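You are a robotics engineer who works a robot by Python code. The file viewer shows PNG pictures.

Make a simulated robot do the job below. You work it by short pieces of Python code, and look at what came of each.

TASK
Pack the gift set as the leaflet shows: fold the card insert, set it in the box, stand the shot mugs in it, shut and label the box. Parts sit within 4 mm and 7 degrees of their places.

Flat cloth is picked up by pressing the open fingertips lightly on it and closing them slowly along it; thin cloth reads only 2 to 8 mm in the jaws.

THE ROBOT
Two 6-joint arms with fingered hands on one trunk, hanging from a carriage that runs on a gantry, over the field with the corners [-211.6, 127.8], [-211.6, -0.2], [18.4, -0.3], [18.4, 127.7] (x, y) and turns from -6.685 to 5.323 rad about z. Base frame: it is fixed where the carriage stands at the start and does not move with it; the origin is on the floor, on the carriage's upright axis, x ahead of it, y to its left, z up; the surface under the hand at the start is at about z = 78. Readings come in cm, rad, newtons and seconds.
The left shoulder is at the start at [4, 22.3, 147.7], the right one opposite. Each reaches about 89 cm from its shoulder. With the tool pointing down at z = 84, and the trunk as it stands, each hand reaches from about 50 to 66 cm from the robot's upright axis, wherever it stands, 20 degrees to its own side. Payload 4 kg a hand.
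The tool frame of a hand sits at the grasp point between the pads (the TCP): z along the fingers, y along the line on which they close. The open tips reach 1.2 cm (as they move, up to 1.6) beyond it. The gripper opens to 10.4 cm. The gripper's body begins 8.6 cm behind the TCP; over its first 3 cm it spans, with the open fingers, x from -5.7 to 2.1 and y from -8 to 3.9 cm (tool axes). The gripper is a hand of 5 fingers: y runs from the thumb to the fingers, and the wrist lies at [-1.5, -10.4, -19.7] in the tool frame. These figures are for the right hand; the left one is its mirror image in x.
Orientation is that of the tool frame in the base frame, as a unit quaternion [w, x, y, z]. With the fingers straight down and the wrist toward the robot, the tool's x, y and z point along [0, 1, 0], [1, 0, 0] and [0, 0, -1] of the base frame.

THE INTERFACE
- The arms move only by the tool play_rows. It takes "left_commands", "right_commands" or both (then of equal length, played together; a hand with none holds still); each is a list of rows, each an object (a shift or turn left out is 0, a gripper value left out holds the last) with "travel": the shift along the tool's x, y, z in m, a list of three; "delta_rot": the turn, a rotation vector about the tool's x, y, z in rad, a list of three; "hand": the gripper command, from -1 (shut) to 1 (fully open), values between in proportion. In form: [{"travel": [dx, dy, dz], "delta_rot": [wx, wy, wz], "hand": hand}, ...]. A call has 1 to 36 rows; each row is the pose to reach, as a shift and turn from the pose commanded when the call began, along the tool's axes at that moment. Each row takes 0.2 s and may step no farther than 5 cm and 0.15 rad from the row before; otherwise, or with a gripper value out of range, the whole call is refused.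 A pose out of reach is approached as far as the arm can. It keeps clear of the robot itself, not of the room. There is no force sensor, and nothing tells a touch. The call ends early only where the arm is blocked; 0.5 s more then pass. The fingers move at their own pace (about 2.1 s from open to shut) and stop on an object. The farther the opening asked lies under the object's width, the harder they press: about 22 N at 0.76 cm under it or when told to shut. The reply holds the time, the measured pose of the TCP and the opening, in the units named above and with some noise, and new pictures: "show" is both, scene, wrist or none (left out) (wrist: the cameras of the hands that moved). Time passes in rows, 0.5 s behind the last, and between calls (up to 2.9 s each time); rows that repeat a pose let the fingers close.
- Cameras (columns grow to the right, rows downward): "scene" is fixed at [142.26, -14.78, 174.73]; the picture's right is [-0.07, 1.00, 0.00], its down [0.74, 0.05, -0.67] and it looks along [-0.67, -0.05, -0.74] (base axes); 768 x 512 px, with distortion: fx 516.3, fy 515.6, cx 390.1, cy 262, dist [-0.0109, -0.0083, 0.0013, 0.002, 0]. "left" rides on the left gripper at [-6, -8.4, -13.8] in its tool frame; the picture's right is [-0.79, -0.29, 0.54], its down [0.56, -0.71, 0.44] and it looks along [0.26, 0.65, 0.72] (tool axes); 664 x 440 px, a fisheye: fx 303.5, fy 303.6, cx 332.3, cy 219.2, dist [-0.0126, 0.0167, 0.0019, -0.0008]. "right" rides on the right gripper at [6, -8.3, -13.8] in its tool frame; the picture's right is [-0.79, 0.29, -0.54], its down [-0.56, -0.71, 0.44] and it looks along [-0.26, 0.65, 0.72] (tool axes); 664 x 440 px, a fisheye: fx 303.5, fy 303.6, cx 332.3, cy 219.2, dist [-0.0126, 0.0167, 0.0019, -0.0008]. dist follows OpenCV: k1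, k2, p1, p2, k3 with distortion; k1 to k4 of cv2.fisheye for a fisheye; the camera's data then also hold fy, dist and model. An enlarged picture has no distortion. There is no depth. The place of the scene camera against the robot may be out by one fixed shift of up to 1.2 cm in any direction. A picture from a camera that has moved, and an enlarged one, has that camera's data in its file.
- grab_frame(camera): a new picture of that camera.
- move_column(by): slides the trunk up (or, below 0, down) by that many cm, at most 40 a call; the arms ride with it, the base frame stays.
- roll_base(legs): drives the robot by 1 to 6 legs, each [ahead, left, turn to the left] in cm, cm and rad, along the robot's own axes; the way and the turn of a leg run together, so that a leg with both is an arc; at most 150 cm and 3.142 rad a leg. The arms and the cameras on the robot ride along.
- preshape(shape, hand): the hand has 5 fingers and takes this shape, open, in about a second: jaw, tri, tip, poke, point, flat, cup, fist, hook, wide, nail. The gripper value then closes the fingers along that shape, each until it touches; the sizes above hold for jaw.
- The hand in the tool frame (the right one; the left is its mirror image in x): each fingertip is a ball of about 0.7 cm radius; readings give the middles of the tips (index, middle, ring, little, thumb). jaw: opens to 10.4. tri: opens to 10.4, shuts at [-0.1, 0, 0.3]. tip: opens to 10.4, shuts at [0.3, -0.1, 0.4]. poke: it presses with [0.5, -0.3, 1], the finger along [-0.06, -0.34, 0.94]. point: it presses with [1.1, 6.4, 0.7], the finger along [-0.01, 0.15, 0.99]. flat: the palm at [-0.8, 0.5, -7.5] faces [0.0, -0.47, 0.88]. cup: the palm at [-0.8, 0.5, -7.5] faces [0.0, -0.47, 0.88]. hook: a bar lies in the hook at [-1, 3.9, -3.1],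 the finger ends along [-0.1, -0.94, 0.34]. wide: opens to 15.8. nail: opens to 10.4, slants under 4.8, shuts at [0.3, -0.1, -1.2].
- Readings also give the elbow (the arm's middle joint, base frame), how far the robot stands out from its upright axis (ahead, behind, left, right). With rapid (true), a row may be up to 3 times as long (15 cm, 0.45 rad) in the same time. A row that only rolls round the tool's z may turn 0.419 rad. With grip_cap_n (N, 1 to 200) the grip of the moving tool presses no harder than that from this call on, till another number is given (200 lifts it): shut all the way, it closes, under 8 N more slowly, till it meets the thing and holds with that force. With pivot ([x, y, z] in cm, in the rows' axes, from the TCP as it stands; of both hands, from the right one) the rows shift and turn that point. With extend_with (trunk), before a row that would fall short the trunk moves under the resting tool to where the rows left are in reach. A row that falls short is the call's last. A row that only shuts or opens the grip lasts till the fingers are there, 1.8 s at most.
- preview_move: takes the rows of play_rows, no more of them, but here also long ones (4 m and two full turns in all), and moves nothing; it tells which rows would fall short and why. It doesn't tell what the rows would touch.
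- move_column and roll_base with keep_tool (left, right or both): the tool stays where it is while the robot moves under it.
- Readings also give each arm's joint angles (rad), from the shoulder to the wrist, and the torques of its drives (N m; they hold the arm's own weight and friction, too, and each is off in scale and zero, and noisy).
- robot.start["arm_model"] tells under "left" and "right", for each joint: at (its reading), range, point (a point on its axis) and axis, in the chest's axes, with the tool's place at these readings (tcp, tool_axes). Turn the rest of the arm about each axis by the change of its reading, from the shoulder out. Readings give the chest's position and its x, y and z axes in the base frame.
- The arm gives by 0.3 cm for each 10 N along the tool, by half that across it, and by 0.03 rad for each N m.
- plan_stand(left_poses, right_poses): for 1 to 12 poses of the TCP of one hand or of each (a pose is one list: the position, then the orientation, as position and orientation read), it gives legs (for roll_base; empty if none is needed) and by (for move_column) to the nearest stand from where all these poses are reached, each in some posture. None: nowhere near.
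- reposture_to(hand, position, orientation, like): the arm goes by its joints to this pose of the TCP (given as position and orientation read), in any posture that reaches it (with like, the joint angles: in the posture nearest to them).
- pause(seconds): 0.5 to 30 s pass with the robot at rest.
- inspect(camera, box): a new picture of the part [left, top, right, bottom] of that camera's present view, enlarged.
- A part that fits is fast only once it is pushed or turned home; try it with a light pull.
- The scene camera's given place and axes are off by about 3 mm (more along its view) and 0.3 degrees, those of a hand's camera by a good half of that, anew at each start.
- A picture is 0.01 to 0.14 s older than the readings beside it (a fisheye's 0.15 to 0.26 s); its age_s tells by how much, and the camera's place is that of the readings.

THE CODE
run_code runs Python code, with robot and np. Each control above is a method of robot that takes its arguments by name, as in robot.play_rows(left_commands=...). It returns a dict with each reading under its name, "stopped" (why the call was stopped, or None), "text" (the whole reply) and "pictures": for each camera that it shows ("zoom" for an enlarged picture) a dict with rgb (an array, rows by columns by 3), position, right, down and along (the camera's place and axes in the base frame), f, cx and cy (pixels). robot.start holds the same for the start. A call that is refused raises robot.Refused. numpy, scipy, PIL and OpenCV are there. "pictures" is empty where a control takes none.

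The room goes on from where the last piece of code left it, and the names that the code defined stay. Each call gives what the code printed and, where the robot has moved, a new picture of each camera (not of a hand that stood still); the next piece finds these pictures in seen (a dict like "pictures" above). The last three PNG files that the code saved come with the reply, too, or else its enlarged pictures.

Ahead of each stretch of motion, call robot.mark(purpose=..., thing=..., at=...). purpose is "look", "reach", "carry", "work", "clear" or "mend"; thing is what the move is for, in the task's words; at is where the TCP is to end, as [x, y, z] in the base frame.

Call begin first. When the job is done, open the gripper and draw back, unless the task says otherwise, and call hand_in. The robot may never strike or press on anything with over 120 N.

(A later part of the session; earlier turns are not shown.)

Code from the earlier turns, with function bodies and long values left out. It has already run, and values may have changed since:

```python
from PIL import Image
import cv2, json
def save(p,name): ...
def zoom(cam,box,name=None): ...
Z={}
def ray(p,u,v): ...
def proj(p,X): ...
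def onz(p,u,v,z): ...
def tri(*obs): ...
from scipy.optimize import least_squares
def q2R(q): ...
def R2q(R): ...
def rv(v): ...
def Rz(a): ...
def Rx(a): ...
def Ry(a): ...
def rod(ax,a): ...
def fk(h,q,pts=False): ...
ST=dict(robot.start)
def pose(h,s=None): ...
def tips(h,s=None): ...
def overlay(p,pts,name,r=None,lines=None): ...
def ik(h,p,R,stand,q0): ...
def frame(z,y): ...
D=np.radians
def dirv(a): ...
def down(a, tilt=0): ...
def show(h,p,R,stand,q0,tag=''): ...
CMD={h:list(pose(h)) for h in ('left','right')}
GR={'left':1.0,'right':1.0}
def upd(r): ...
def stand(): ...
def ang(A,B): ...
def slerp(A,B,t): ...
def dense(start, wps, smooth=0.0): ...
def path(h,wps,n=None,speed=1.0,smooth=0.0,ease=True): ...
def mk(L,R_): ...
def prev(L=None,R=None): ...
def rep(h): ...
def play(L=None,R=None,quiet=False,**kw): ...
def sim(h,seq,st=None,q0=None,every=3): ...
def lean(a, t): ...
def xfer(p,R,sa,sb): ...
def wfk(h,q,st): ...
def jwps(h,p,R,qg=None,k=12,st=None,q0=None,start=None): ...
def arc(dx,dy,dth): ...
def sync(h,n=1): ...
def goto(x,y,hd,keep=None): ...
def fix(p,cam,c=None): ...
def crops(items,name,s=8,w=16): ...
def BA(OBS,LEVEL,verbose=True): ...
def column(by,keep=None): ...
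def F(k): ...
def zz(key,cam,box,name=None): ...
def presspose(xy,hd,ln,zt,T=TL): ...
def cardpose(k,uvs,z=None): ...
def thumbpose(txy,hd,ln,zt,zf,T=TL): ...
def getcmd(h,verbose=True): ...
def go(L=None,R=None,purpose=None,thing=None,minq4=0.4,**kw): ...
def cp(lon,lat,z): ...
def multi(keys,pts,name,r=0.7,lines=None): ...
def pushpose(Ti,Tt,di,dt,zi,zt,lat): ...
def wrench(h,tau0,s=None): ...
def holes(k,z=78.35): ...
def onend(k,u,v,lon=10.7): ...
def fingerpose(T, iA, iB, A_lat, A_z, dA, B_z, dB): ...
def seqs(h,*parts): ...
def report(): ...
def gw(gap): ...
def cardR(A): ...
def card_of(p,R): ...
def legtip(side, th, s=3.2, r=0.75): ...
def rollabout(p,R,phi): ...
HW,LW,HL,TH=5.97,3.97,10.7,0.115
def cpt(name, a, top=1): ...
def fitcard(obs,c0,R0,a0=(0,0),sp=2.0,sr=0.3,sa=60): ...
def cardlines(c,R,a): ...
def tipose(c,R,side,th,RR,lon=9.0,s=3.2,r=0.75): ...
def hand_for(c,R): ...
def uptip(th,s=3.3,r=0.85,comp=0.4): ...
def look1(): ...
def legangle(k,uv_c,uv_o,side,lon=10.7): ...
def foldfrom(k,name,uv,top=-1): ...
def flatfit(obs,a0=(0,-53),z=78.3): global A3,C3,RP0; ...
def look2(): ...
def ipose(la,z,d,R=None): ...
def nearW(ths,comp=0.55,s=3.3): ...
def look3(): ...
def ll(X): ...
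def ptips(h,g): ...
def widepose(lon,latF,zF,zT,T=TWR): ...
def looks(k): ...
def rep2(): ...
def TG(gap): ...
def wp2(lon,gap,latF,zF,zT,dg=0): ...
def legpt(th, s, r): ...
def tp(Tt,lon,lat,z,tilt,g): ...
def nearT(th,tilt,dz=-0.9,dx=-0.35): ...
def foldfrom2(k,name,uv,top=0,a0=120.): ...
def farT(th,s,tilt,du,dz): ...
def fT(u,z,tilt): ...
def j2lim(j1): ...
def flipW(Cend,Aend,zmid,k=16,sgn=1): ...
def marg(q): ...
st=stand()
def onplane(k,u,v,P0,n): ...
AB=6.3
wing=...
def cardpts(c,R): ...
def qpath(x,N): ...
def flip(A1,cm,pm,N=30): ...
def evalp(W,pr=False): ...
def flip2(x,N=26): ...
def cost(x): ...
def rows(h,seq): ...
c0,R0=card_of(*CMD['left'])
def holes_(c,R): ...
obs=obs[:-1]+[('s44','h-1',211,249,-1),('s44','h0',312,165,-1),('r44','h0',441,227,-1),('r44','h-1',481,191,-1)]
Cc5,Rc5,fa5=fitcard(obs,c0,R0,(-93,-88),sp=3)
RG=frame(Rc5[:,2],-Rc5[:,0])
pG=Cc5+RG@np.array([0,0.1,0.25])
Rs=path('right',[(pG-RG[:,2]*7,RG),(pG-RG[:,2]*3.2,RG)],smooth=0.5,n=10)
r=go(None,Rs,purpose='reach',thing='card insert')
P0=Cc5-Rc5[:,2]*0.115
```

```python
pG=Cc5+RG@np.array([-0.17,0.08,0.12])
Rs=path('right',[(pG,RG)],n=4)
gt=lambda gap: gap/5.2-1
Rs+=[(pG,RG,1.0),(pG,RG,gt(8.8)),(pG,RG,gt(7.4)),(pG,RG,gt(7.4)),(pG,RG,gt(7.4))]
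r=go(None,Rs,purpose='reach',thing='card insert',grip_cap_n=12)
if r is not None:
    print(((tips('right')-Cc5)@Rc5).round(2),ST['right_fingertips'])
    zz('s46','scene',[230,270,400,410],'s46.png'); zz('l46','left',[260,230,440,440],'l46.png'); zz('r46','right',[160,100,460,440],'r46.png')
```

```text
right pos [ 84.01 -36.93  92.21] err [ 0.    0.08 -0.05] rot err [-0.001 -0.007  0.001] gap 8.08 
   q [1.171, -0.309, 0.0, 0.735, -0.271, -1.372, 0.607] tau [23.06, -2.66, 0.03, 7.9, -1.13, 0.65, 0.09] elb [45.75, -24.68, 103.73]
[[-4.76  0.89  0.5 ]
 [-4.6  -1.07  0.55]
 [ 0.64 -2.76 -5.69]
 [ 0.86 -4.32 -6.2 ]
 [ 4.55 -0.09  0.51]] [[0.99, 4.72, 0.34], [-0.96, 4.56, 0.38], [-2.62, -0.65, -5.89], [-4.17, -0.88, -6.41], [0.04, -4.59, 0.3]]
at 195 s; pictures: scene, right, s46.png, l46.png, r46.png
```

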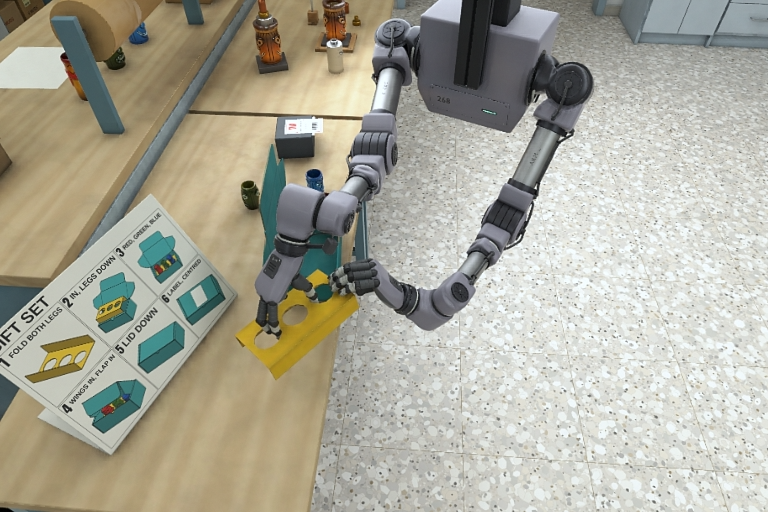

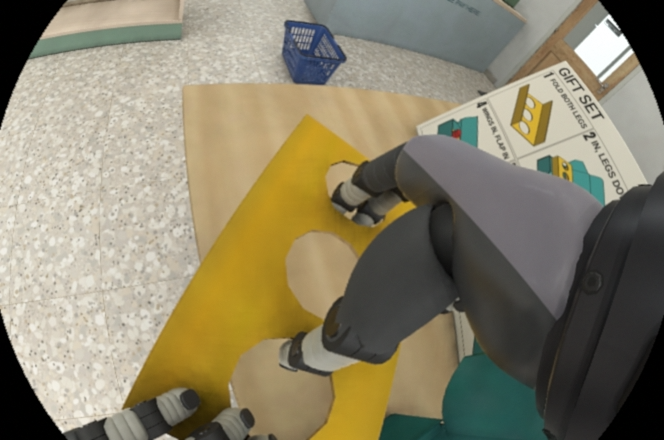

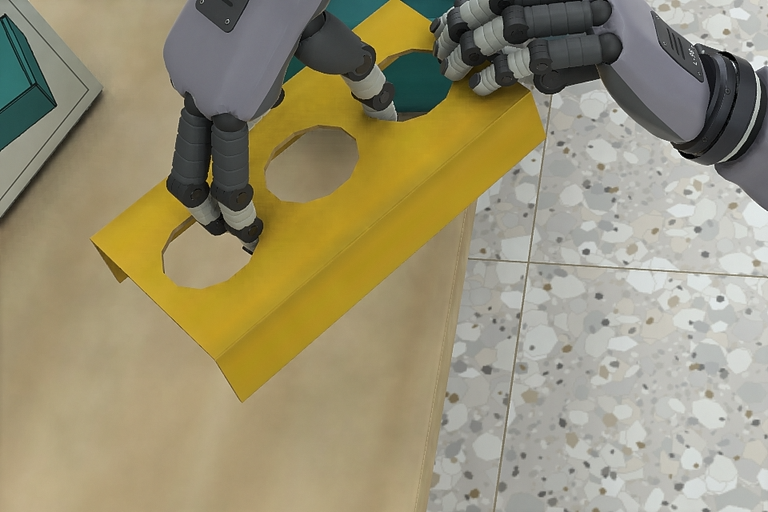

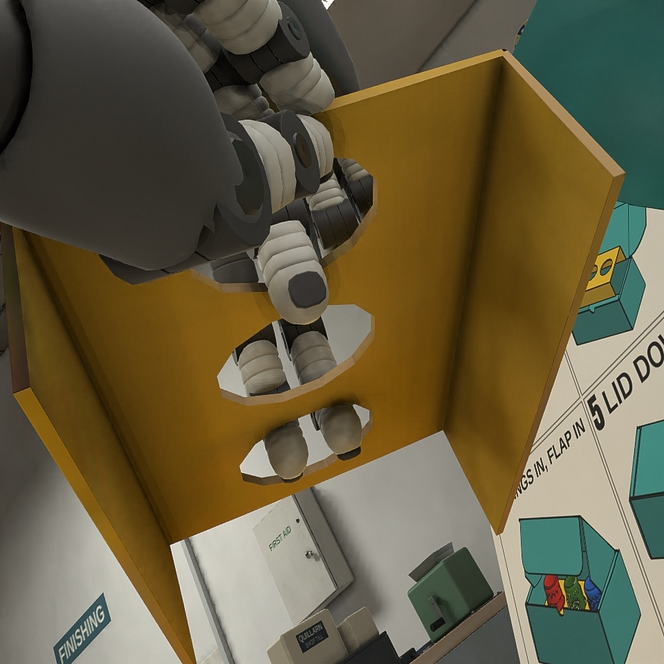

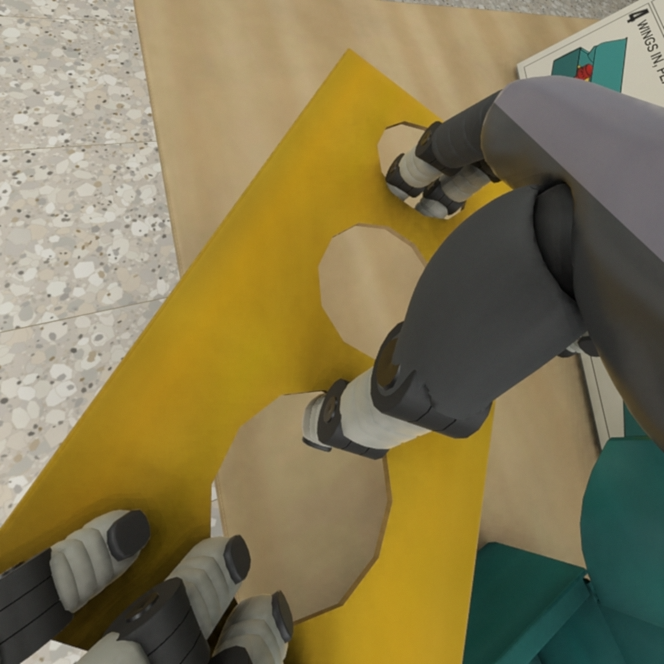

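```python
BC=np.array([57.3,-39.35,0.])
qR0=np.array(ST['right_joint angles'],float)
for cz in(113.7,122,128):
    s2=(st[0],st[1],st[2],cz);print('cz',cz)
    q=show('right',BC+[0,0,82.1],down(AB),s2,[0.4,-0.1,0,1.8,0,-1.4,-0.2],'ins')
    for n,p,hd in [('red',[41,-38.7,84.3],-40),('blue',[31.2,-43.1,84.3],-40),('green',[36.6,-61.4,84.3],-50),('h+',[64.1,-38.6,84.5],-55),('h-',[50.5,-40.1,84.5],-55)]:
        show('right',p,down(hd),s2,q,n)
zz('m1','scene',[235,160,345,215],'m1.png')
zz('m2','scene',[130,228,200,292],'m2.png')
zz('m3','right',[500,90,640,230],'m3.png')
```

```text
cz 113.7
ins right err 0.00 q [ 0.35 -0.04  2.05  0.27 -1.81 -0.37] elb [ 27. -26.  82.] wr [ 47. -42. 102.]
red right err 1.01 q [ 0.05 -0.28  2.49 -0.43 -1.87 -0.06] elb [ 21. -15.  81.] wr [ 33. -33. 104.]
blue right err 12.91 q [-0.67  0.96  2.49  0.15 -1.52  1.13] elb [ -7. -44.  96.] wr [ 25. -42.  97.]
green right err 8.81 q [-0.36  1.41  2.29  0.74 -1.14  1.22] elb [  1. -54. 108.] wr [ 32. -52. 104.]
h+ right err 3.51 q [ 0.51 -0.38  1.66 -0.77 -1.57  0.42] elb [ 35. -17.  87.] wr [ 56. -33. 104.]
h- right err 1.09 q [ 0.26 -0.38  2.14 -0.71 -1.71  0.18] elb [ 28. -15.  84.] wr [ 43. -33. 104.]
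cz 122
ins right err 0.00 q [ 0.22 -0.04  1.92  0.27 -1.57 -0.44] elb [ 23. -25.  89.] wr [ 47. -42. 102.]
red right err 0.01 q [-0.19 -0.24  2.39 -0.33 -1.53  0.07] elb [ 13. -13.  89.] wr [ 32. -33. 104.]
blue right err 3.33 q [-0.66  0.57  2.49  0.   -1.32  0.78] elb [ -8. -33.  97.] wr [ 22. -38. 102.]
green right err 0.00 q [-0.46  1.16  2.11  0.39 -1.05  1.19] elb [ -2. -50. 108.] wr [ 29. -54. 104.]
h+ right err 1.37 q [ 0.38 -0.38  1.55 -0.73 -1.38  0.53] elb [ 32. -16.  94.] wr [ 57. -32. 104.]
h- right err 0.00 q [ 0.08 -0.36  2.04 -0.64 -1.48  0.32] elb [ 23. -13.  90.] wr [ 43. -32. 104.]
cz 128
ins right err 0.00 q [ 0.17 -0.03  1.79  0.28 -1.39 -0.49] elb [ 22. -24.  95.] wr [ 47. -42. 102.]
red right err 0.01 q [-0.29 -0.19  2.25 -0.3  -1.31  0.16] elb [  9. -13.  95.] wr [ 32. -33. 104.]
blue right err 0.00 q [-0.64  0.37  2.39 -0.06 -1.16  0.61] elb [ -7. -27. 101.] wr [ 22. -38. 104.]
green right err 0.01 q [-0.32  0.81  1.97  0.28 -1.08  0.88] elb [ -1. -43. 105.] wr [ 29. -54. 104.]
h+ right err 0.00 q [ 0.33 -0.37  1.44 -0.72 -1.24  0.63] elb [ 30. -16.  99.] wr [ 57. -31. 104.]
h- right err 0.00 q [-0.   -0.31  1.92 -0.6  -1.31  0.43] elb [ 20. -13.  95.] wr [ 43. -32. 104.]
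at 195 s; pictures: m1.png, m2.png, m3.png
```

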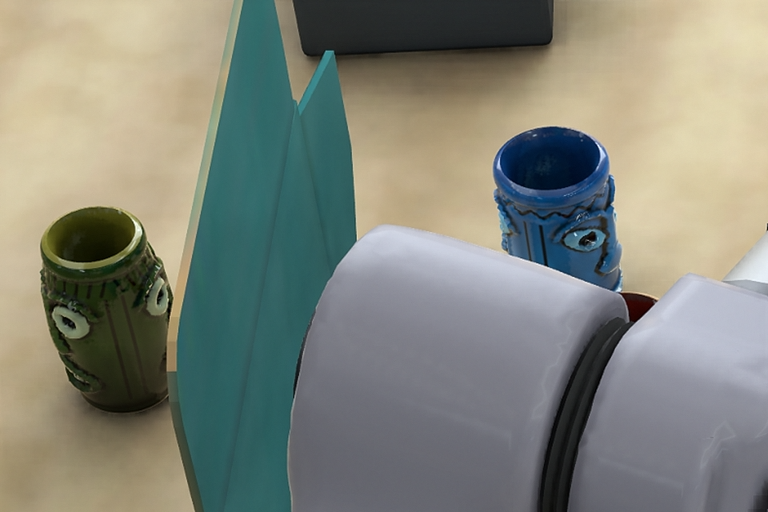

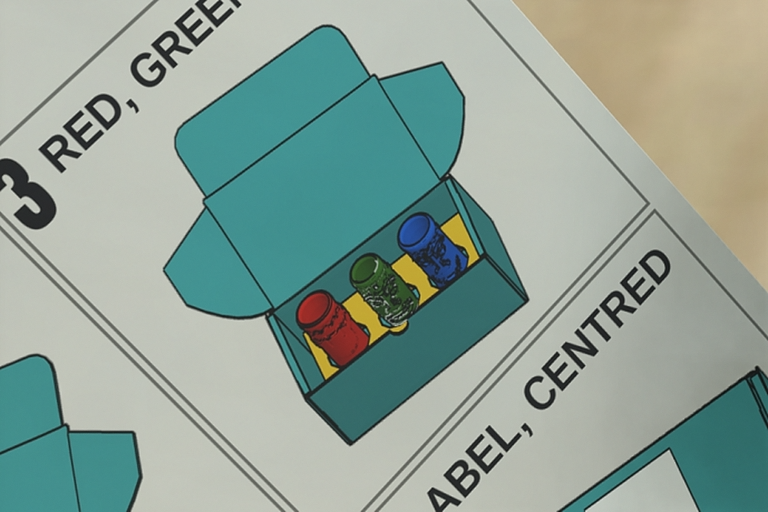

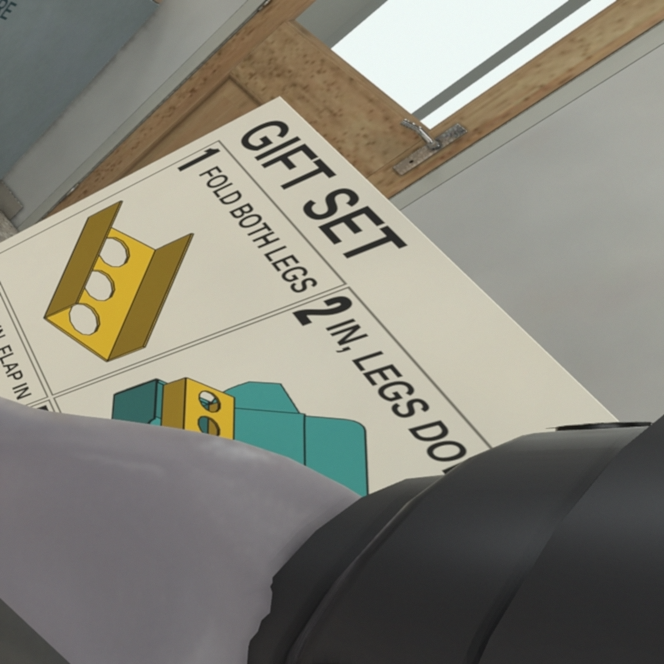

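```python
pl_,Rl_=CMD['left'];pr_,Rr0=CMD['right']
HR=(Rr0.T@(Cc5-pr_),Rr0.T@Rc5)
qL0=np.array(ST['left_joint angles'],float)
pW=pl_-Rl_[:,2]*5.5+[0,0,0.3]
qW=show('left',pW,Rl_,st,qL0)
pP,RPk=np.array([78,-8,97.]),down(-65,10)
qP=show('left',pP,RPk,st,[0.7,0.1,0,1.2,0.5,-1.4,0.3])
Wp=jwps('left',pP,RPk,qg=qP,k=8,q0=qW,start=(pW,Rl_))
La=[(pl_,Rl_,gw(1.5)),(pl_,Rl_,gw(3)),(pl_,Rl_,gw(3.5)),(pl_-Rl_[:,2]*0.5,Rl_,gw(3.5))]
oc,og=CMD['left'],GR['left'];CMD['left']=[La[-1][0],Rl_];GR['left']=gw(3.5)
L=La+path('left',[(pW,Rl_)]+Wp,smooth=0.5);CMD['left'],GR['left']=oc,og
sim('left',L,every=3)
gR=GR['right']
Rs=[(pr_,Rr0,gR)]*8+path('right',[(np.array([83.5,-36.3,92.8]),down(-22,3)@Ry(D(-5))),(np.array([79,-35.8,93.3]),down(-2)),(np.array([68,-36.2,93.5]),down(AB)),(np.array([58.5,-37.8,93.0]),down(AB))],smooth=0.6,n=16)
sim('right',Rs,every=4)
for (p,R,g),(pl2,Rl2,_) in list(zip(Rs,L))[7::2]:
    X=cardpts(p+R@HR[0],R@HR[1]);print(round(np.linalg.norm(X[:,None]-wing,axis=2).min(),1),X[:,2].min().round(1),round(np.linalg.norm(X-pl2,axis=1).min(),1),end=' | ')
print(len(L),len(Rs),Rr0[:,2],(down(-22,3)@Ry(D(-5)))[:,2])
```

```text
left err 0.00 q [ 0.41 -0.05  1.47  2.03 -0.98 -1.83] elb [45. 11. 83.] wr [73. -5. 85.]
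 left err 0.00 q [ 0.73 -0.05  1.93  0.5  -1.94 -0.35] elb [53.  8. 90.] wr [ 74.   5. 115.]
   2 [ 76.1 -30.5  93.5] e0.0 [ 0.54 -0.13  1.24  2.03 -1.   -1.95] elb [47.  7. 86.] wr [ 75. -10.  84.]
   5 [ 74.9 -26.2  93.9] e0.0 [ 0.43 -0.07  1.44  2.02 -0.99 -1.84] elb [46. 10. 84.] wr [74. -6. 85.]
   8 [ 72.6 -25.3  94.2] e0.0 [ 0.48 -0.05  1.58  1.7  -1.18 -1.51] elb [47. 10. 85.] wr [76. -3. 91.]
   11 [ 73.  -23.   93.3] e0.0 [ 0.55 -0.05  1.68  1.35 -1.4  -1.17] elb [49.  9. 86.] wr [77. -1. 98.]
   14 [ 75.  -18.7  93.3] e0.0 [ 0.62 -0.05  1.78  1.03 -1.6  -0.86] elb [51.  9. 87.] wr [ 77.   1. 104.]
   17 [ 76.9 -13.5  94.7] e0.0 [ 0.67 -0.05  1.86  0.76 -1.78 -0.59] elb [52.  8. 89.] wr [ 76.   3. 110.]
   20 [77.9 -8.6 96.7] e0.0 [ 0.72 -0.05  1.93  0.52 -1.92 -0.37] elb [53.  8. 90.] wr [ 74.   5. 114.]
   21 [78. -8. 97.] e0.0 [ 0.73 -0.05  1.94  0.5  -1.94 -0.35] elb [53.  8. 90.] wr [ 74.   5. 115.]
left rows 22 worst 0.02 jump 0.12
   3 [ 84.  -37.   92.3] e0.0 [ 1.17 -0.31  0.73 -0.27 -1.38  0.61] elb [ 46. -25. 104.] wr [ 74. -35. 112.]
   7 [ 84.  -37.   92.3] e0.0 [ 1.17 -0.31  0.73 -0.27 -1.38  0.61] elb [ 46. -25. 104.] wr [ 74. -35. 112.]
   11 [ 83.7 -36.5  92.6] e0.0 [ 1.1  -0.35  0.84 -0.38 -1.34  0.32] elb [ 46. -23. 102.] wr [ 74. -33. 112.]
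   15 [ 80.1 -35.9  93.2] e0.0 [ 1.   -0.32  1.15 -0.15 -1.5  -0.12] elb [ 44. -23.  98.] wr [ 69. -36. 113.]
   19 [ 68.6 -36.2  93.5] e0.0 [ 0.77 -0.25  1.71  0.05 -1.89 -0.35] elb [ 40. -24.  92.] wr [ 58. -39. 113.]
   21 [ 62.1 -37.2  93.2] e1.6 [ 0.67 -0.19  1.96  0.13 -1.99 -0.35] elb [ 37. -25.  89.] wr [ 52. -40. 113.]
   22 [ 59.6 -37.6  93.1] e3.1 [ 0.63 -0.15  2.05  0.17 -1.99 -0.33] elb [ 36. -26.  88.] wr [ 49. -40. 113.]
   23 [ 58.5 -37.8  93. ] e3.8 [ 0.61 -0.13  2.09  0.2  -1.99 -0.32] elb [ 35. -27.  87.] wr [ 48. -40. 113.]
right rows 24 worst 3.79 jump 0.16
5.0 86.2 7.0 | 4.8 87.2 6.6 | 4.6 88.6 5.1 | 4.0 88.1 6.7 | 3.0 89.0 12.0 | 2.6 89.5 16.2 | 2.9 89.6 19.2 | 2.7 89.3 22.9 | 22 24 [ 0.03653962  0.2099701  -0.97702478] [ 0.01569129 -0.10034019 -0.99482945]
at 195 s; pictures: none, as the robot has not moved
```

```python
pP,RPk=np.array([81,-9,90.]),down(-55,22)
qP=show('left',pP,RPk,st,[0.7,0.1,0,1.2,0.5,-1.4,0.3])
Wp=jwps('left',pP,RPk,qg=qP,k=8,q0=qW,start=(pW,Rl_))
oc,og=CMD['left'],GR['left'];CMD['left']=[La[-1][0],Rl_];GR['left']=gw(3.5)
L=La+path('left',[(pW,Rl_)]+Wp,smooth=0.5);CMD['left'],GR['left']=oc,og
sim('left',L,every=4)
Rs=[(pr_,Rr0,gR)]*8+path('right',[(np.array([83.0,-36.3,92.8]),down(-22,3)@Ry(D(7))),(np.array([78.5,-35.7,93.3]),down(-2)@Ry(D(2))),(np.array([73,-36.0,93.3]),down(AB))],smooth=0.6,n=len(L)-8)
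sim('right',Rs,every=4);print((down(-22,3)@Ry(D(7)))[:,2])
for (p,R,g),(pl2,Rl2,_) in list(zip(Rs,L))[7::2]:
    X=cardpts(p+R@HR[0],R@HR[1]);print(round(np.linalg.norm(X[:,None]-wing,axis=2).min(),1),X[:,2].min().round(1),round(np.linalg.norm(X-pl2,axis=1).min(),1),end=' | ')
r=go(L,Rs,purpose='carry',thing='card insert')
if r is not None:
    print(ST['right_fingertips'])
    zz('s47','scene',[230,220,400,360],'s47.png'); zz('r47','right',[160,100,460,440],'r47.png')
```

```text
left err 0.00 q [ 0.5  -0.05  1.94  0.43 -1.49 -0.37] elb [48. 10. 85.] wr [ 72.   6. 104.]
   3 [ 76.  -30.   93.5] e0.0 [ 0.53 -0.12  1.27  2.02 -1.   -1.94] elb [47.  7. 86.] wr [ 75. -10.  84.]
   7 [ 73.9 -25.2  92.5] e0.0 [ 0.42 -0.05  1.55  1.78 -1.06 -1.6 ] elb [46. 11. 84.] wr [74. -3. 87.]
   11 [ 75.3 -21.8  89.1] e0.0 [ 0.45 -0.05  1.71  1.23 -1.23 -1.1 ] elb [46. 11. 84.] wr [75.  0. 94.]
   15 [ 78.8 -15.1  88.5] e0.0 [ 0.48 -0.05  1.85  0.75 -1.38 -0.66] elb [47. 10. 84.] wr [ 74.   4. 100.]
   19 [81. -9. 90.] e0.0 [ 0.49 -0.05  1.94  0.43 -1.49 -0.37] elb [48. 10. 85.] wr [ 72.   6. 104.]
left rows 20 worst 0.02 jump 0.14
   3 [ 84.  -37.   92.3] e0.0 [ 1.17 -0.31  0.73 -0.27 -1.38  0.61] elb [ 46. -25. 104.] wr [ 74. -35. 112.]
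   7 [ 84.  -37.   92.3] e0.0 [ 1.17 -0.31  0.73 -0.27 -1.38  0.61] elb [ 46. -25. 104.] wr [ 74. -35. 112.]
   11 [ 83.3 -36.5  92.7] e0.0 [ 1.06 -0.32  0.97 -0.22 -1.37  0.31] elb [ 45. -24. 100.] wr [ 72. -35. 112.]
   15 [ 79.8 -35.9  93.2] e0.0 [ 0.98 -0.29  1.19 -0.07 -1.53 -0.08] elb [ 44. -24.  98.] wr [ 69. -37. 113.]
   19 [ 73.  -36.   93.3] e0.0 [ 0.86 -0.26  1.51  0.05 -1.77 -0.34] elb [ 42. -24.  94.] wr [ 63. -39. 113.]
right rows 20 worst 0.01 jump 0.11
[ 0.09381641  0.09353603 -0.9911859 ]
5.0 86.2 6.6 | 4.8 86.8 4.9 | 4.4 87.9 4.1 | 3.7 88.0 8.5 | 3.0 88.7 14.0 | 2.6 89.3 18.2 | 2.7 89.4 19.7 | left pos [81.16 -8.89 90.03] err [0.16 0.11 0.03] rot err [ 0.001 -0.01  -0.005] gap 3.5 
   q [0.494, -0.035, 0.0, 1.937, 0.435, -1.485, -0.372] tau [15.13, -0.38, -0.46, 6.16, 0.03, 0.92, -0.01] elb [47.59, 10.15, 84.73]
right pos [ 73.01 -36.05  93.23] err [ 0.01 -0.05 -0.07] rot err [ 0.006 -0.003  0.   ] gap 8.04 
   q [0.859, -0.264, 0.0, 1.503, 0.054, -1.77, -0.342] tau [20.55, -2.71, 0.04, 6.31, -0.17, 0.57, 0.15] elb [41.73, -24.81, 94.55]
[[0.99, 4.72, 0.34], [-0.96, 4.56, 0.38], [-2.69, -0.39, -6.57], [-4.35, -0.65, -7.07], [-0.08, -4.5, 0.36]]
at 201 s; pictures: scene, right, left, s47.png, r47.png
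```

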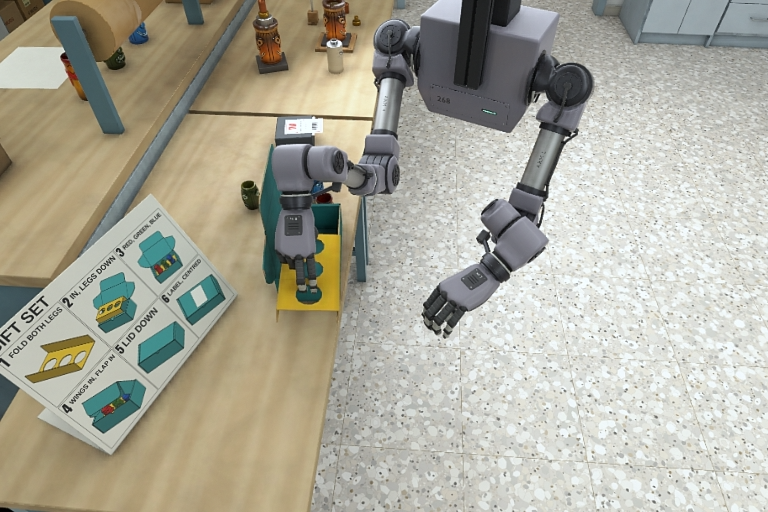

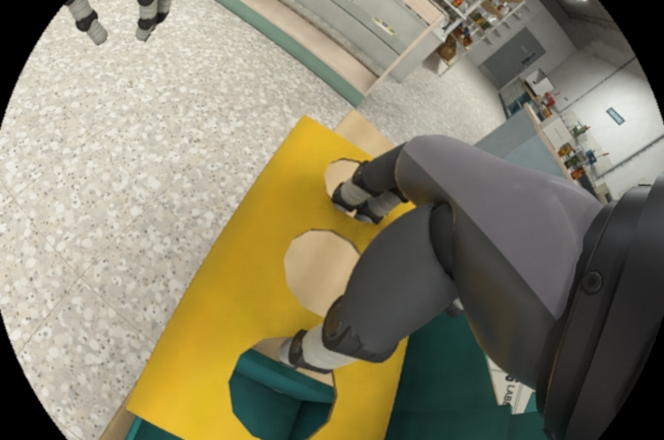

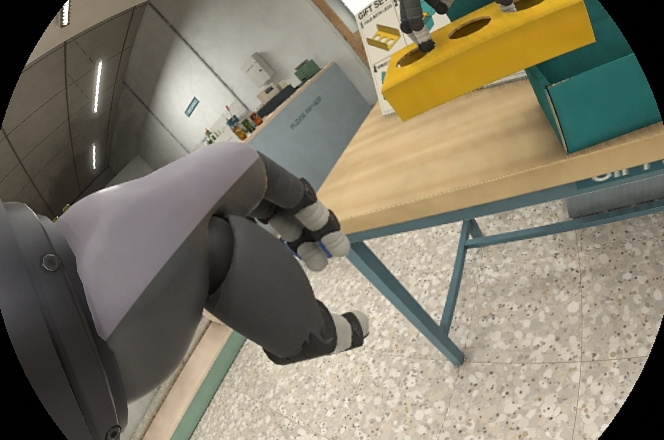

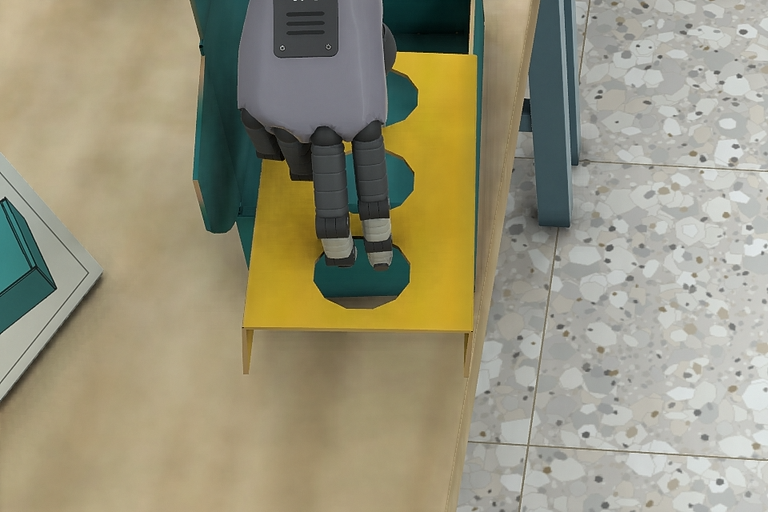

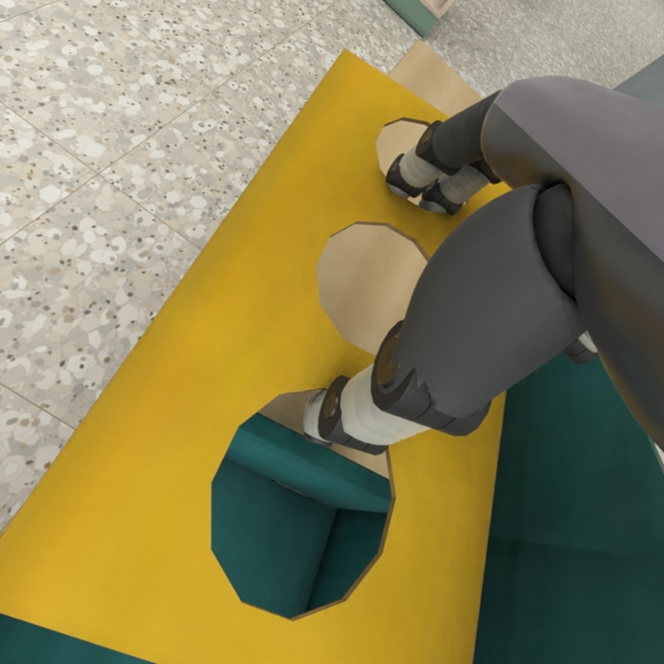

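```python
robot.mark(purpose='carry',thing='card insert',at=CMD['right'][0].round(1).tolist())
r=column(10,'right')
print(getcmd('right'),CMD['right'][0]+np.array(ST['right_fingertips'])@CMD['right'][1].T)
zz('s48','scene',[255,195,365,325],'s48.png'); zz('r48','right',[100,90,460,440],'r48.png');zz('l48','left',[370,0,664,240],'l48.png')
```

```text
stand [ 18.2    0.09  -0.41 123.55] None
left pos [ 81.2   -8.92 100.04] err [0.2  0.08 0.15] rot err [-0.002 -0.013 -0.004] gap 3.5 
   q [0.494, -0.037, 0.0, 1.939, 0.435, -1.485, -0.372] tau [16.31, 0.09, -0.37, 5.8, -0.05, 0.79, -0.01] elb [47.66, 10.36, 94.79]
right pos [ 73.04 -35.94  93.11] err [ 0.04  0.06 -0.19] rot err [-0.003 -0.     0.   ] gap 8.04 
   q [0.7, -0.255, 0.0, 1.445, 0.045, -1.56, -0.398] tau [19.67, -3.93, 0.04, 7.6, -0.4, 0.56, 0.11] elb [38.29, -23.46, 99.92]
[[ 77.7 -34.5  92.8]
 [ 77.7 -36.5  92.8]
 [ 72.9 -38.7  99.8]
 [ 72.8 -40.4 100.2]
 [ 68.6 -36.5  92.8]] [[ 77.58285874 -34.49803271  92.96      ]
 [ 77.6378069  -36.45381406  92.92      ]
 [ 72.90754052 -38.71655135  99.87      ]
 [ 72.83126963 -40.39505746 100.37      ]
 [ 68.53595445 -36.57332128  92.94      ]]
at 203 s; pictures: scene, left, s48.png, r48.png, l48.png
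```

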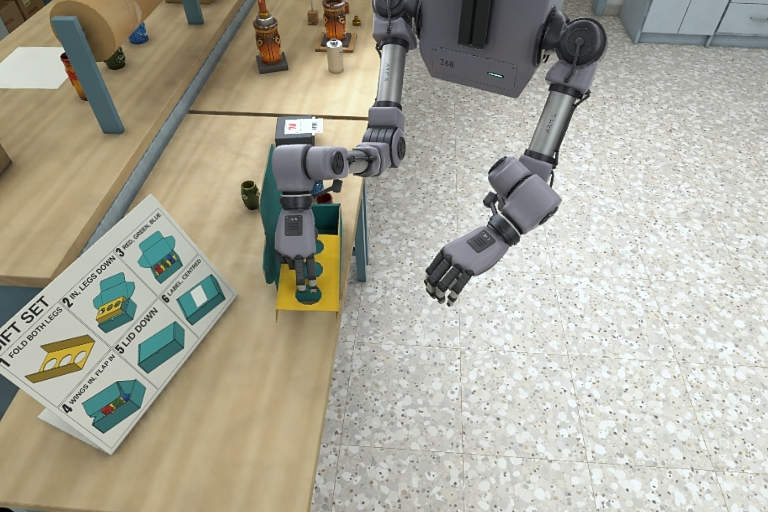

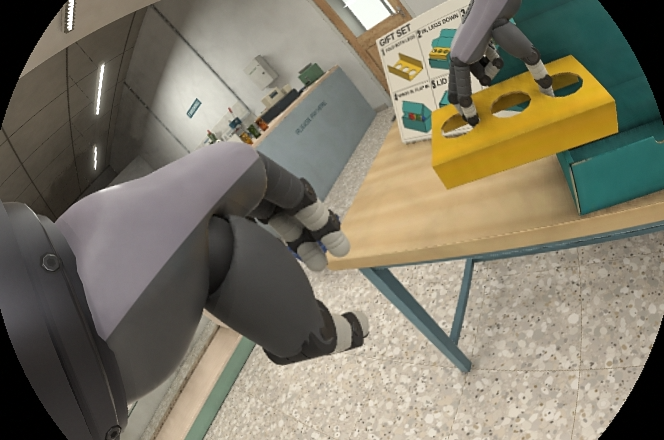

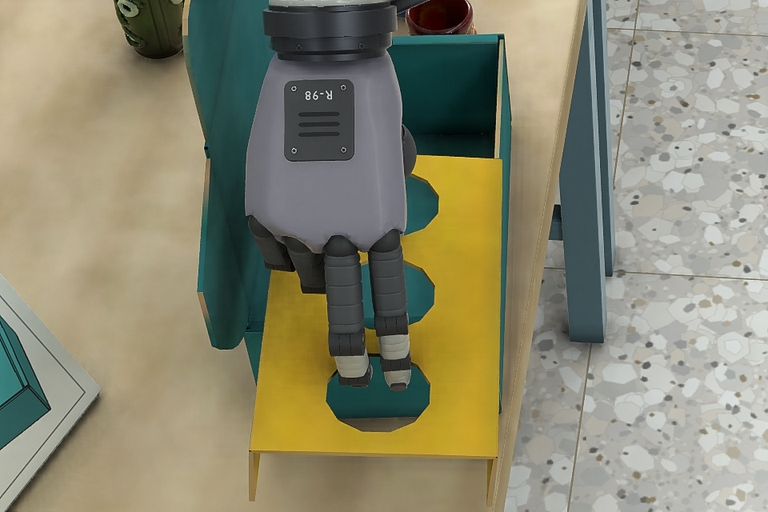

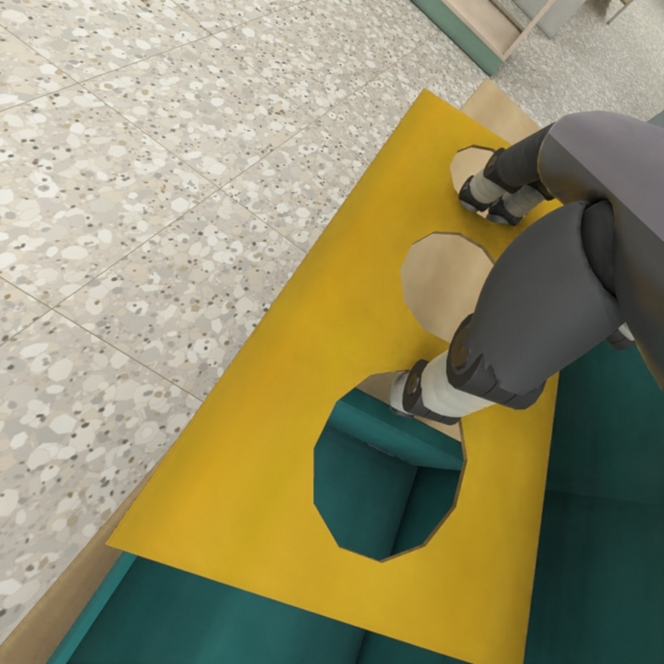

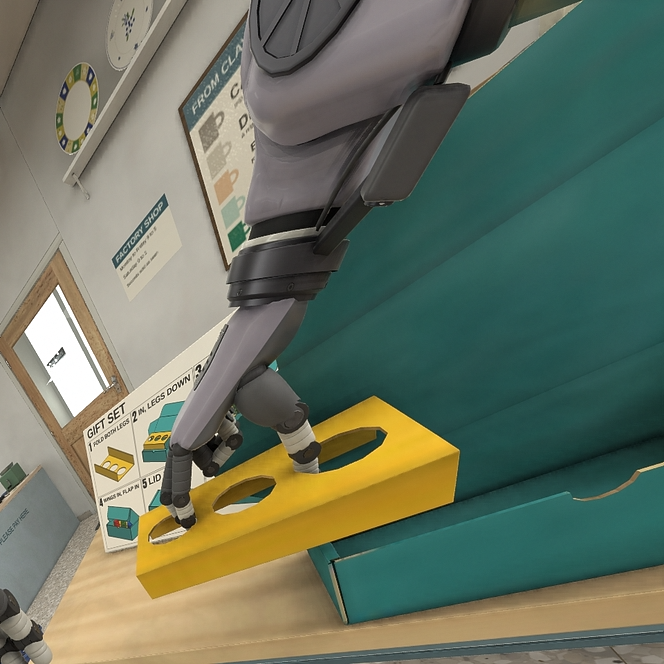

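```python
pr_,Rr0=pose('right');c0,R0=pr_+Rr0@HR[0],Rr0@HR[1]
obs=[('s48','fcB',250,450,-1),('s48','ncB',498,457,-1),('s48','ncF',502,159,-1),('s48','foB',252,501,0),('s48','noB',489,506,0),
('r48','ncB',424,88,-1),('r48','ncF',107,545,-1),('l48','fcF',374,396,-1),('l48','ncF',460,450,-1),('l48','noF',454,501,-1),('l48','ncB',136,573,-1),('l48','noB',153,598,-1),('l48','fcB',138,519,-1)]
Cc6,Rc6,fa6=fitcard(obs,c0,R0,(-93,-88),sp=3)
HR=(Rr0.T@(Cc6-pr_),Rr0.T@Rc6);print(HR[0].round(2),HR[1].round(3))
def fitbox(obs,x0=(57.3,-39.3,6.3),dims=None):
    def f(x):
        r=[];d=dims if dims is not None else x[3:]
        for k,(a,b,c),u,v in obs:
            X=np.array([x[0],x[1],78.1])+Rz(D(x[2]))@np.array([a*d[0]/2,b*d[1]/2,c*d[2]]);p=F(k)
            r+=list((proj(p,X)-[u,v])/(p['f']/np.linalg.norm(p['position']-X))/0.06)
        return np.array(r)
    s=least_squares(f,list(x0)+([] if dims is not None else [24.9,13.8,8.35]));print(s.x.round(2),s.fun.round(1));return s.x
zz('l49','left',[545,130,664,225],'l49.png')
bo=[('b1',(1,1,1),513,389),('b1',(-1,1,1),526,41),('b1',(1,1,0),523,488),('b1',(1,-1,1),224,392),('s41',(1,-1,0),238,43),('s41',(1,1,0),456,37),('l48',(1,1,1),331,561),('l48',(1,1,0),346,624),('s25',(-1,-1,1),349,193),('r44',(1,-1,0),454,395),('r44',(1,1,0),290,453),('r44',(1,1,1),287,490),('r44',(1,-1,1),484,402)]
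BX=fitbox(bo)
```

```text
centre [ 73.17 -35.82  93.62] d [ 0.23 -0.04  0.39] rot [ 5.8 -2.  -1.2] folds [-93.6 -87.5] res 5.4
[ 0.1   0.14 -0.51] [[-0.023  0.995 -0.101]
 [-0.999 -0.019  0.037]
 [ 0.034  0.101  0.994]]
[ 57.08 -39.55   6.01  24.65  14.13   8.36] [-0.8 -5.4  0.9  0.2  0.8  0.9 -5.6 -2.2  0.2 -0.7  2.1 -0.2  0.1  3.8
  4.3  5.5 -2.9 -0.6 -8.3 -1.4 -0.6  4.8  4.5 -7.1  2.8  2.1]
at 203 s; pictures: l49.png
```

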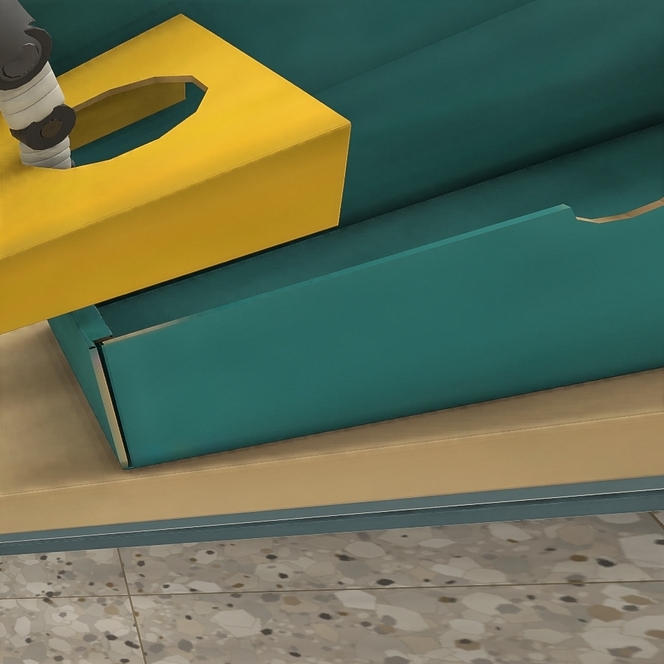

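```python
def bp(a,b,z,B=None):
    B=BX if B is None else B;return np.array([B[0],B[1],0])+Rz(D(B[2]))@np.array([a,b,z])
def bl(X,B=None):
    B=BX if B is None else B;return (np.array(X)-[B[0],B[1],0])@Rz(D(B[2]))
def rect(l,w,z): return [bp(a*l/2,b*w/2,z) for a,b in[(1,1),(1,-1),(-1,-1),(-1,1),(1,1)]]
def big(k,box,sc,name,lines=None,pts=[]):
    p=dict(F(k));im=p['rgb'][box[1]:box[3],box[0]:box[2]];p['rgb']=cv2.resize(im,None,fx=sc,fy=sc,interpolation=cv2.INTER_CUBIC)
    p['f']=p['f']*sc;p['cx']=(p['cx']-box[0]+0.5)*sc-0.5;p['cy']=(p['cy']-box[1]+0.5)*sc-0.5
    if 'fy' in p: p['fy']=p['fy']*sc
    overlay(p,pts,name,lines=lines);return p
print(F('b1').keys())
LN=[rect(24.9,13.8,86.45),rect(24.9,13.8,78.1)]
big('b1',(200,20,560,512),2,'o1.png',LN);big('r44',(250,370,520,664),3,'o2.png',LN);big('l49',(0,200,664,500),1.5,'o3.png',LN)
```

```text
dict_keys(['position', 'right', 'down', 'along', 'f', 'cx', 'cy', 'age_s', 'rgb'])
at 203 s; pictures: o1.png, o2.png, o3.png
```

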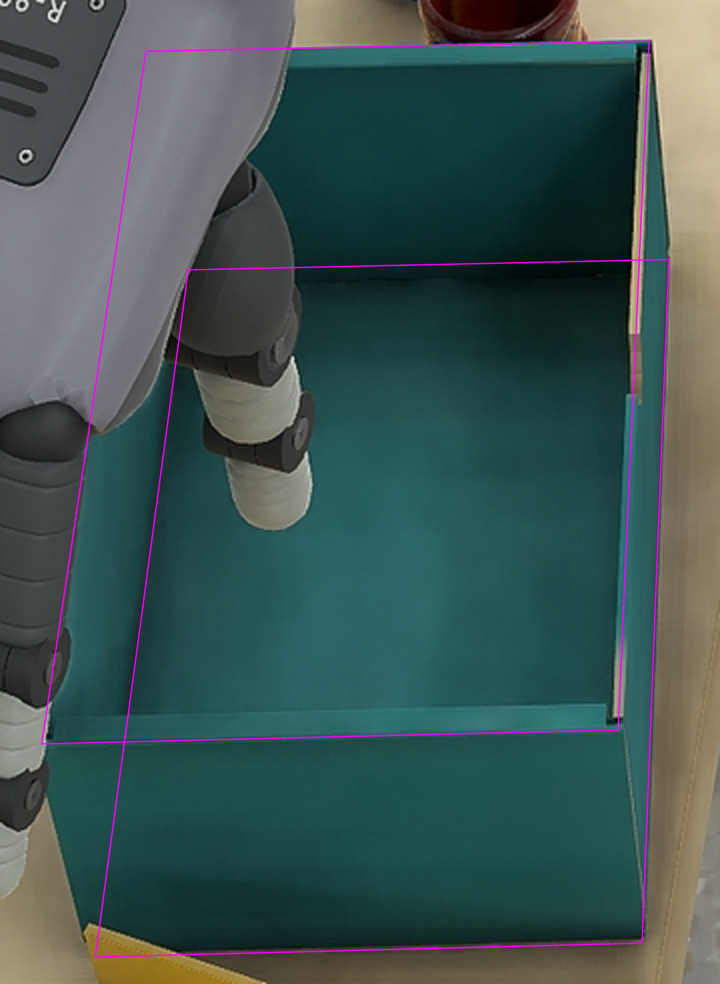

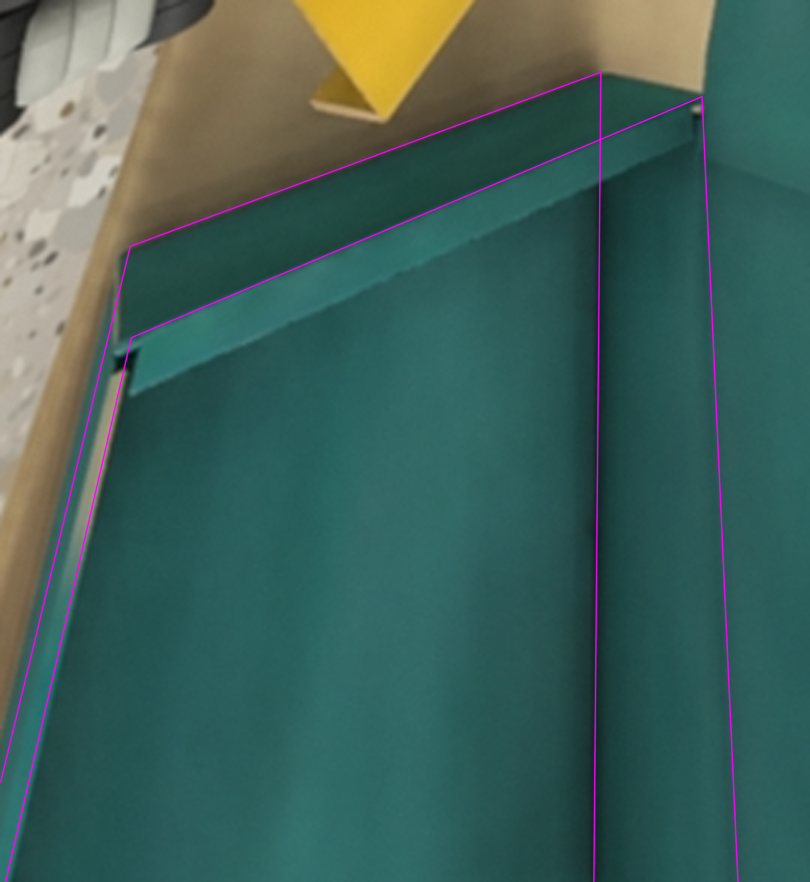

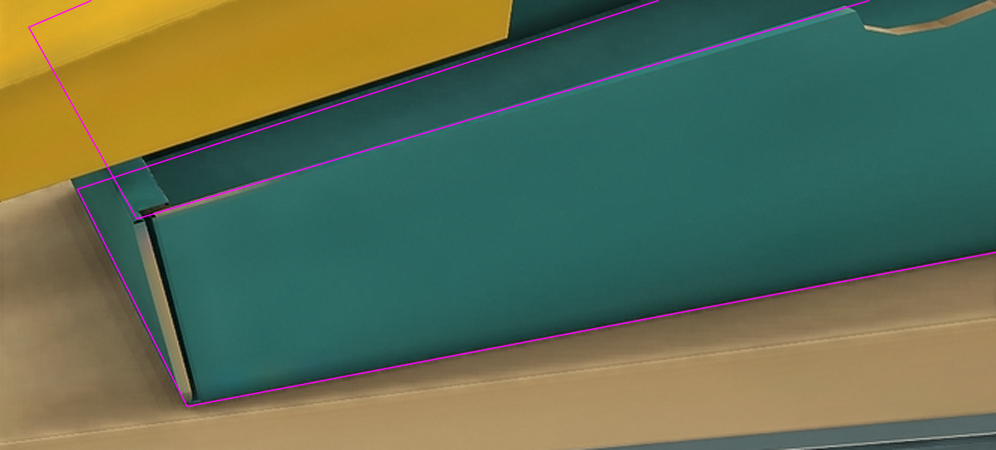

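```python
def b1(u,v,z): return bl(onz(F('b1'),200+(u+0.5)/2-0.5,20+(v+0.5)/2-0.5,z)).round(2)
for n,u,v,z in[('+in f',605,704,86.45),('+in b',52,716,86.45),('+out f',620,730,86.45),('+out b',47,742,86.45),('-out',640,43,86.45),('-in',636,63,86.45),('-in2',295,68,86.45),('front in+',612,716,86.45),('front out+',623,716,86.45),('front in-',641,57,86.45),('front out-',650,57,86.45),('back floor',127,712,78.4),('back floor2',165,420,78.4),('-floor',600,275,78.4)]:
    print(n,b1(u,v,z))
def r44(u,v,z): return bl(onz(F('r44'),250+(u+0.5)/3-0.5,370+(v+0.5)/3-0.5,z)).round(2)
for n,u,v,z in[('+in f',130,395,86.45),('+in b',693,140,86.45),('+out',113,355,86.45),('front in',128,372,86.45),('front out',112,372,86.45),('front in2',10,868,86.45),('back floor',598,600,78.4),('back floor',597,250,78.4)]: print('r',n,r44(u,v,z))
zz('s49','scene',[255,135,365,245],'s49.png')
```

```text
+in f [11.63  6.57 86.45]
+in b [11.59 -6.74 86.45]
+out f [12.47  6.96 86.45]
+out b [12.41 -6.77 86.45]
-out [-12.36   6.66  86.45]
-in [-11.54   6.58  86.45]
-in2 [-11.62  -2.74  86.45]
front in+ [12.02  6.75 86.45]
front out+ [12.03  7.02 86.45]
front in- [-11.78   6.71  86.45]
front out- [-11.77   6.96  86.45]
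back floor [ 4.57 -6.85 78.4 ]
back floor2 [-6.13 -6.9  78.4 ]
-floor [-11.54   4.99  78.4 ]
r +in f [11.61  6.68 86.45]
r +in b [11.58 -6.54 86.45]
r +out [12.3   7.14 86.45]
r front in [11.95  6.81 86.45]
r front out [12.06  7.09 86.45]
r front in2 [ 6.7   6.87 86.45]
r back floor [ 1.11 -6.85 78.4 ]
r back floor [ 8.02 -6.71 78.4 ]
at 203 s; pictures: s49.png
```

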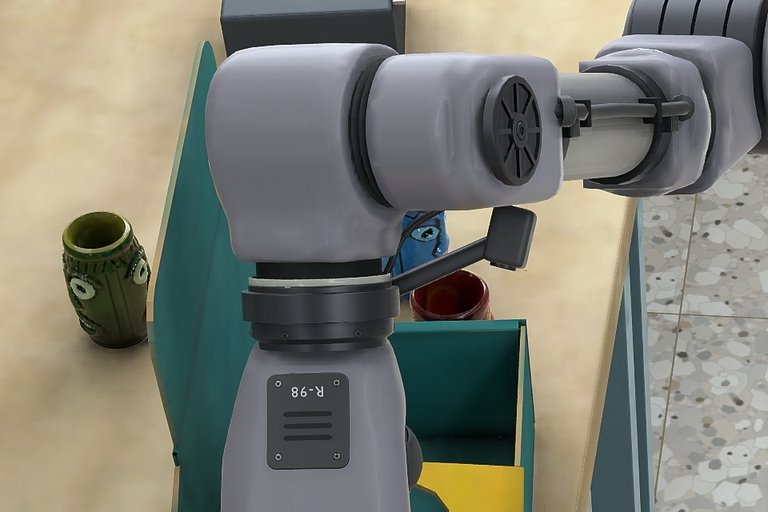

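```python
zz('m4','scene',[146,244,186,286])
im=Z['m4']['rgb'];Image.fromarray(cv2.resize(im[:, 100:660],None,fx=2,fy=2,interpolation=cv2.INTER_CUBIC)).save('o1.png')
zz('m5','scene',[88,272,142,336],'m5.png')
```

```text
at 203 s; pictures: o1.png, m5.png
```

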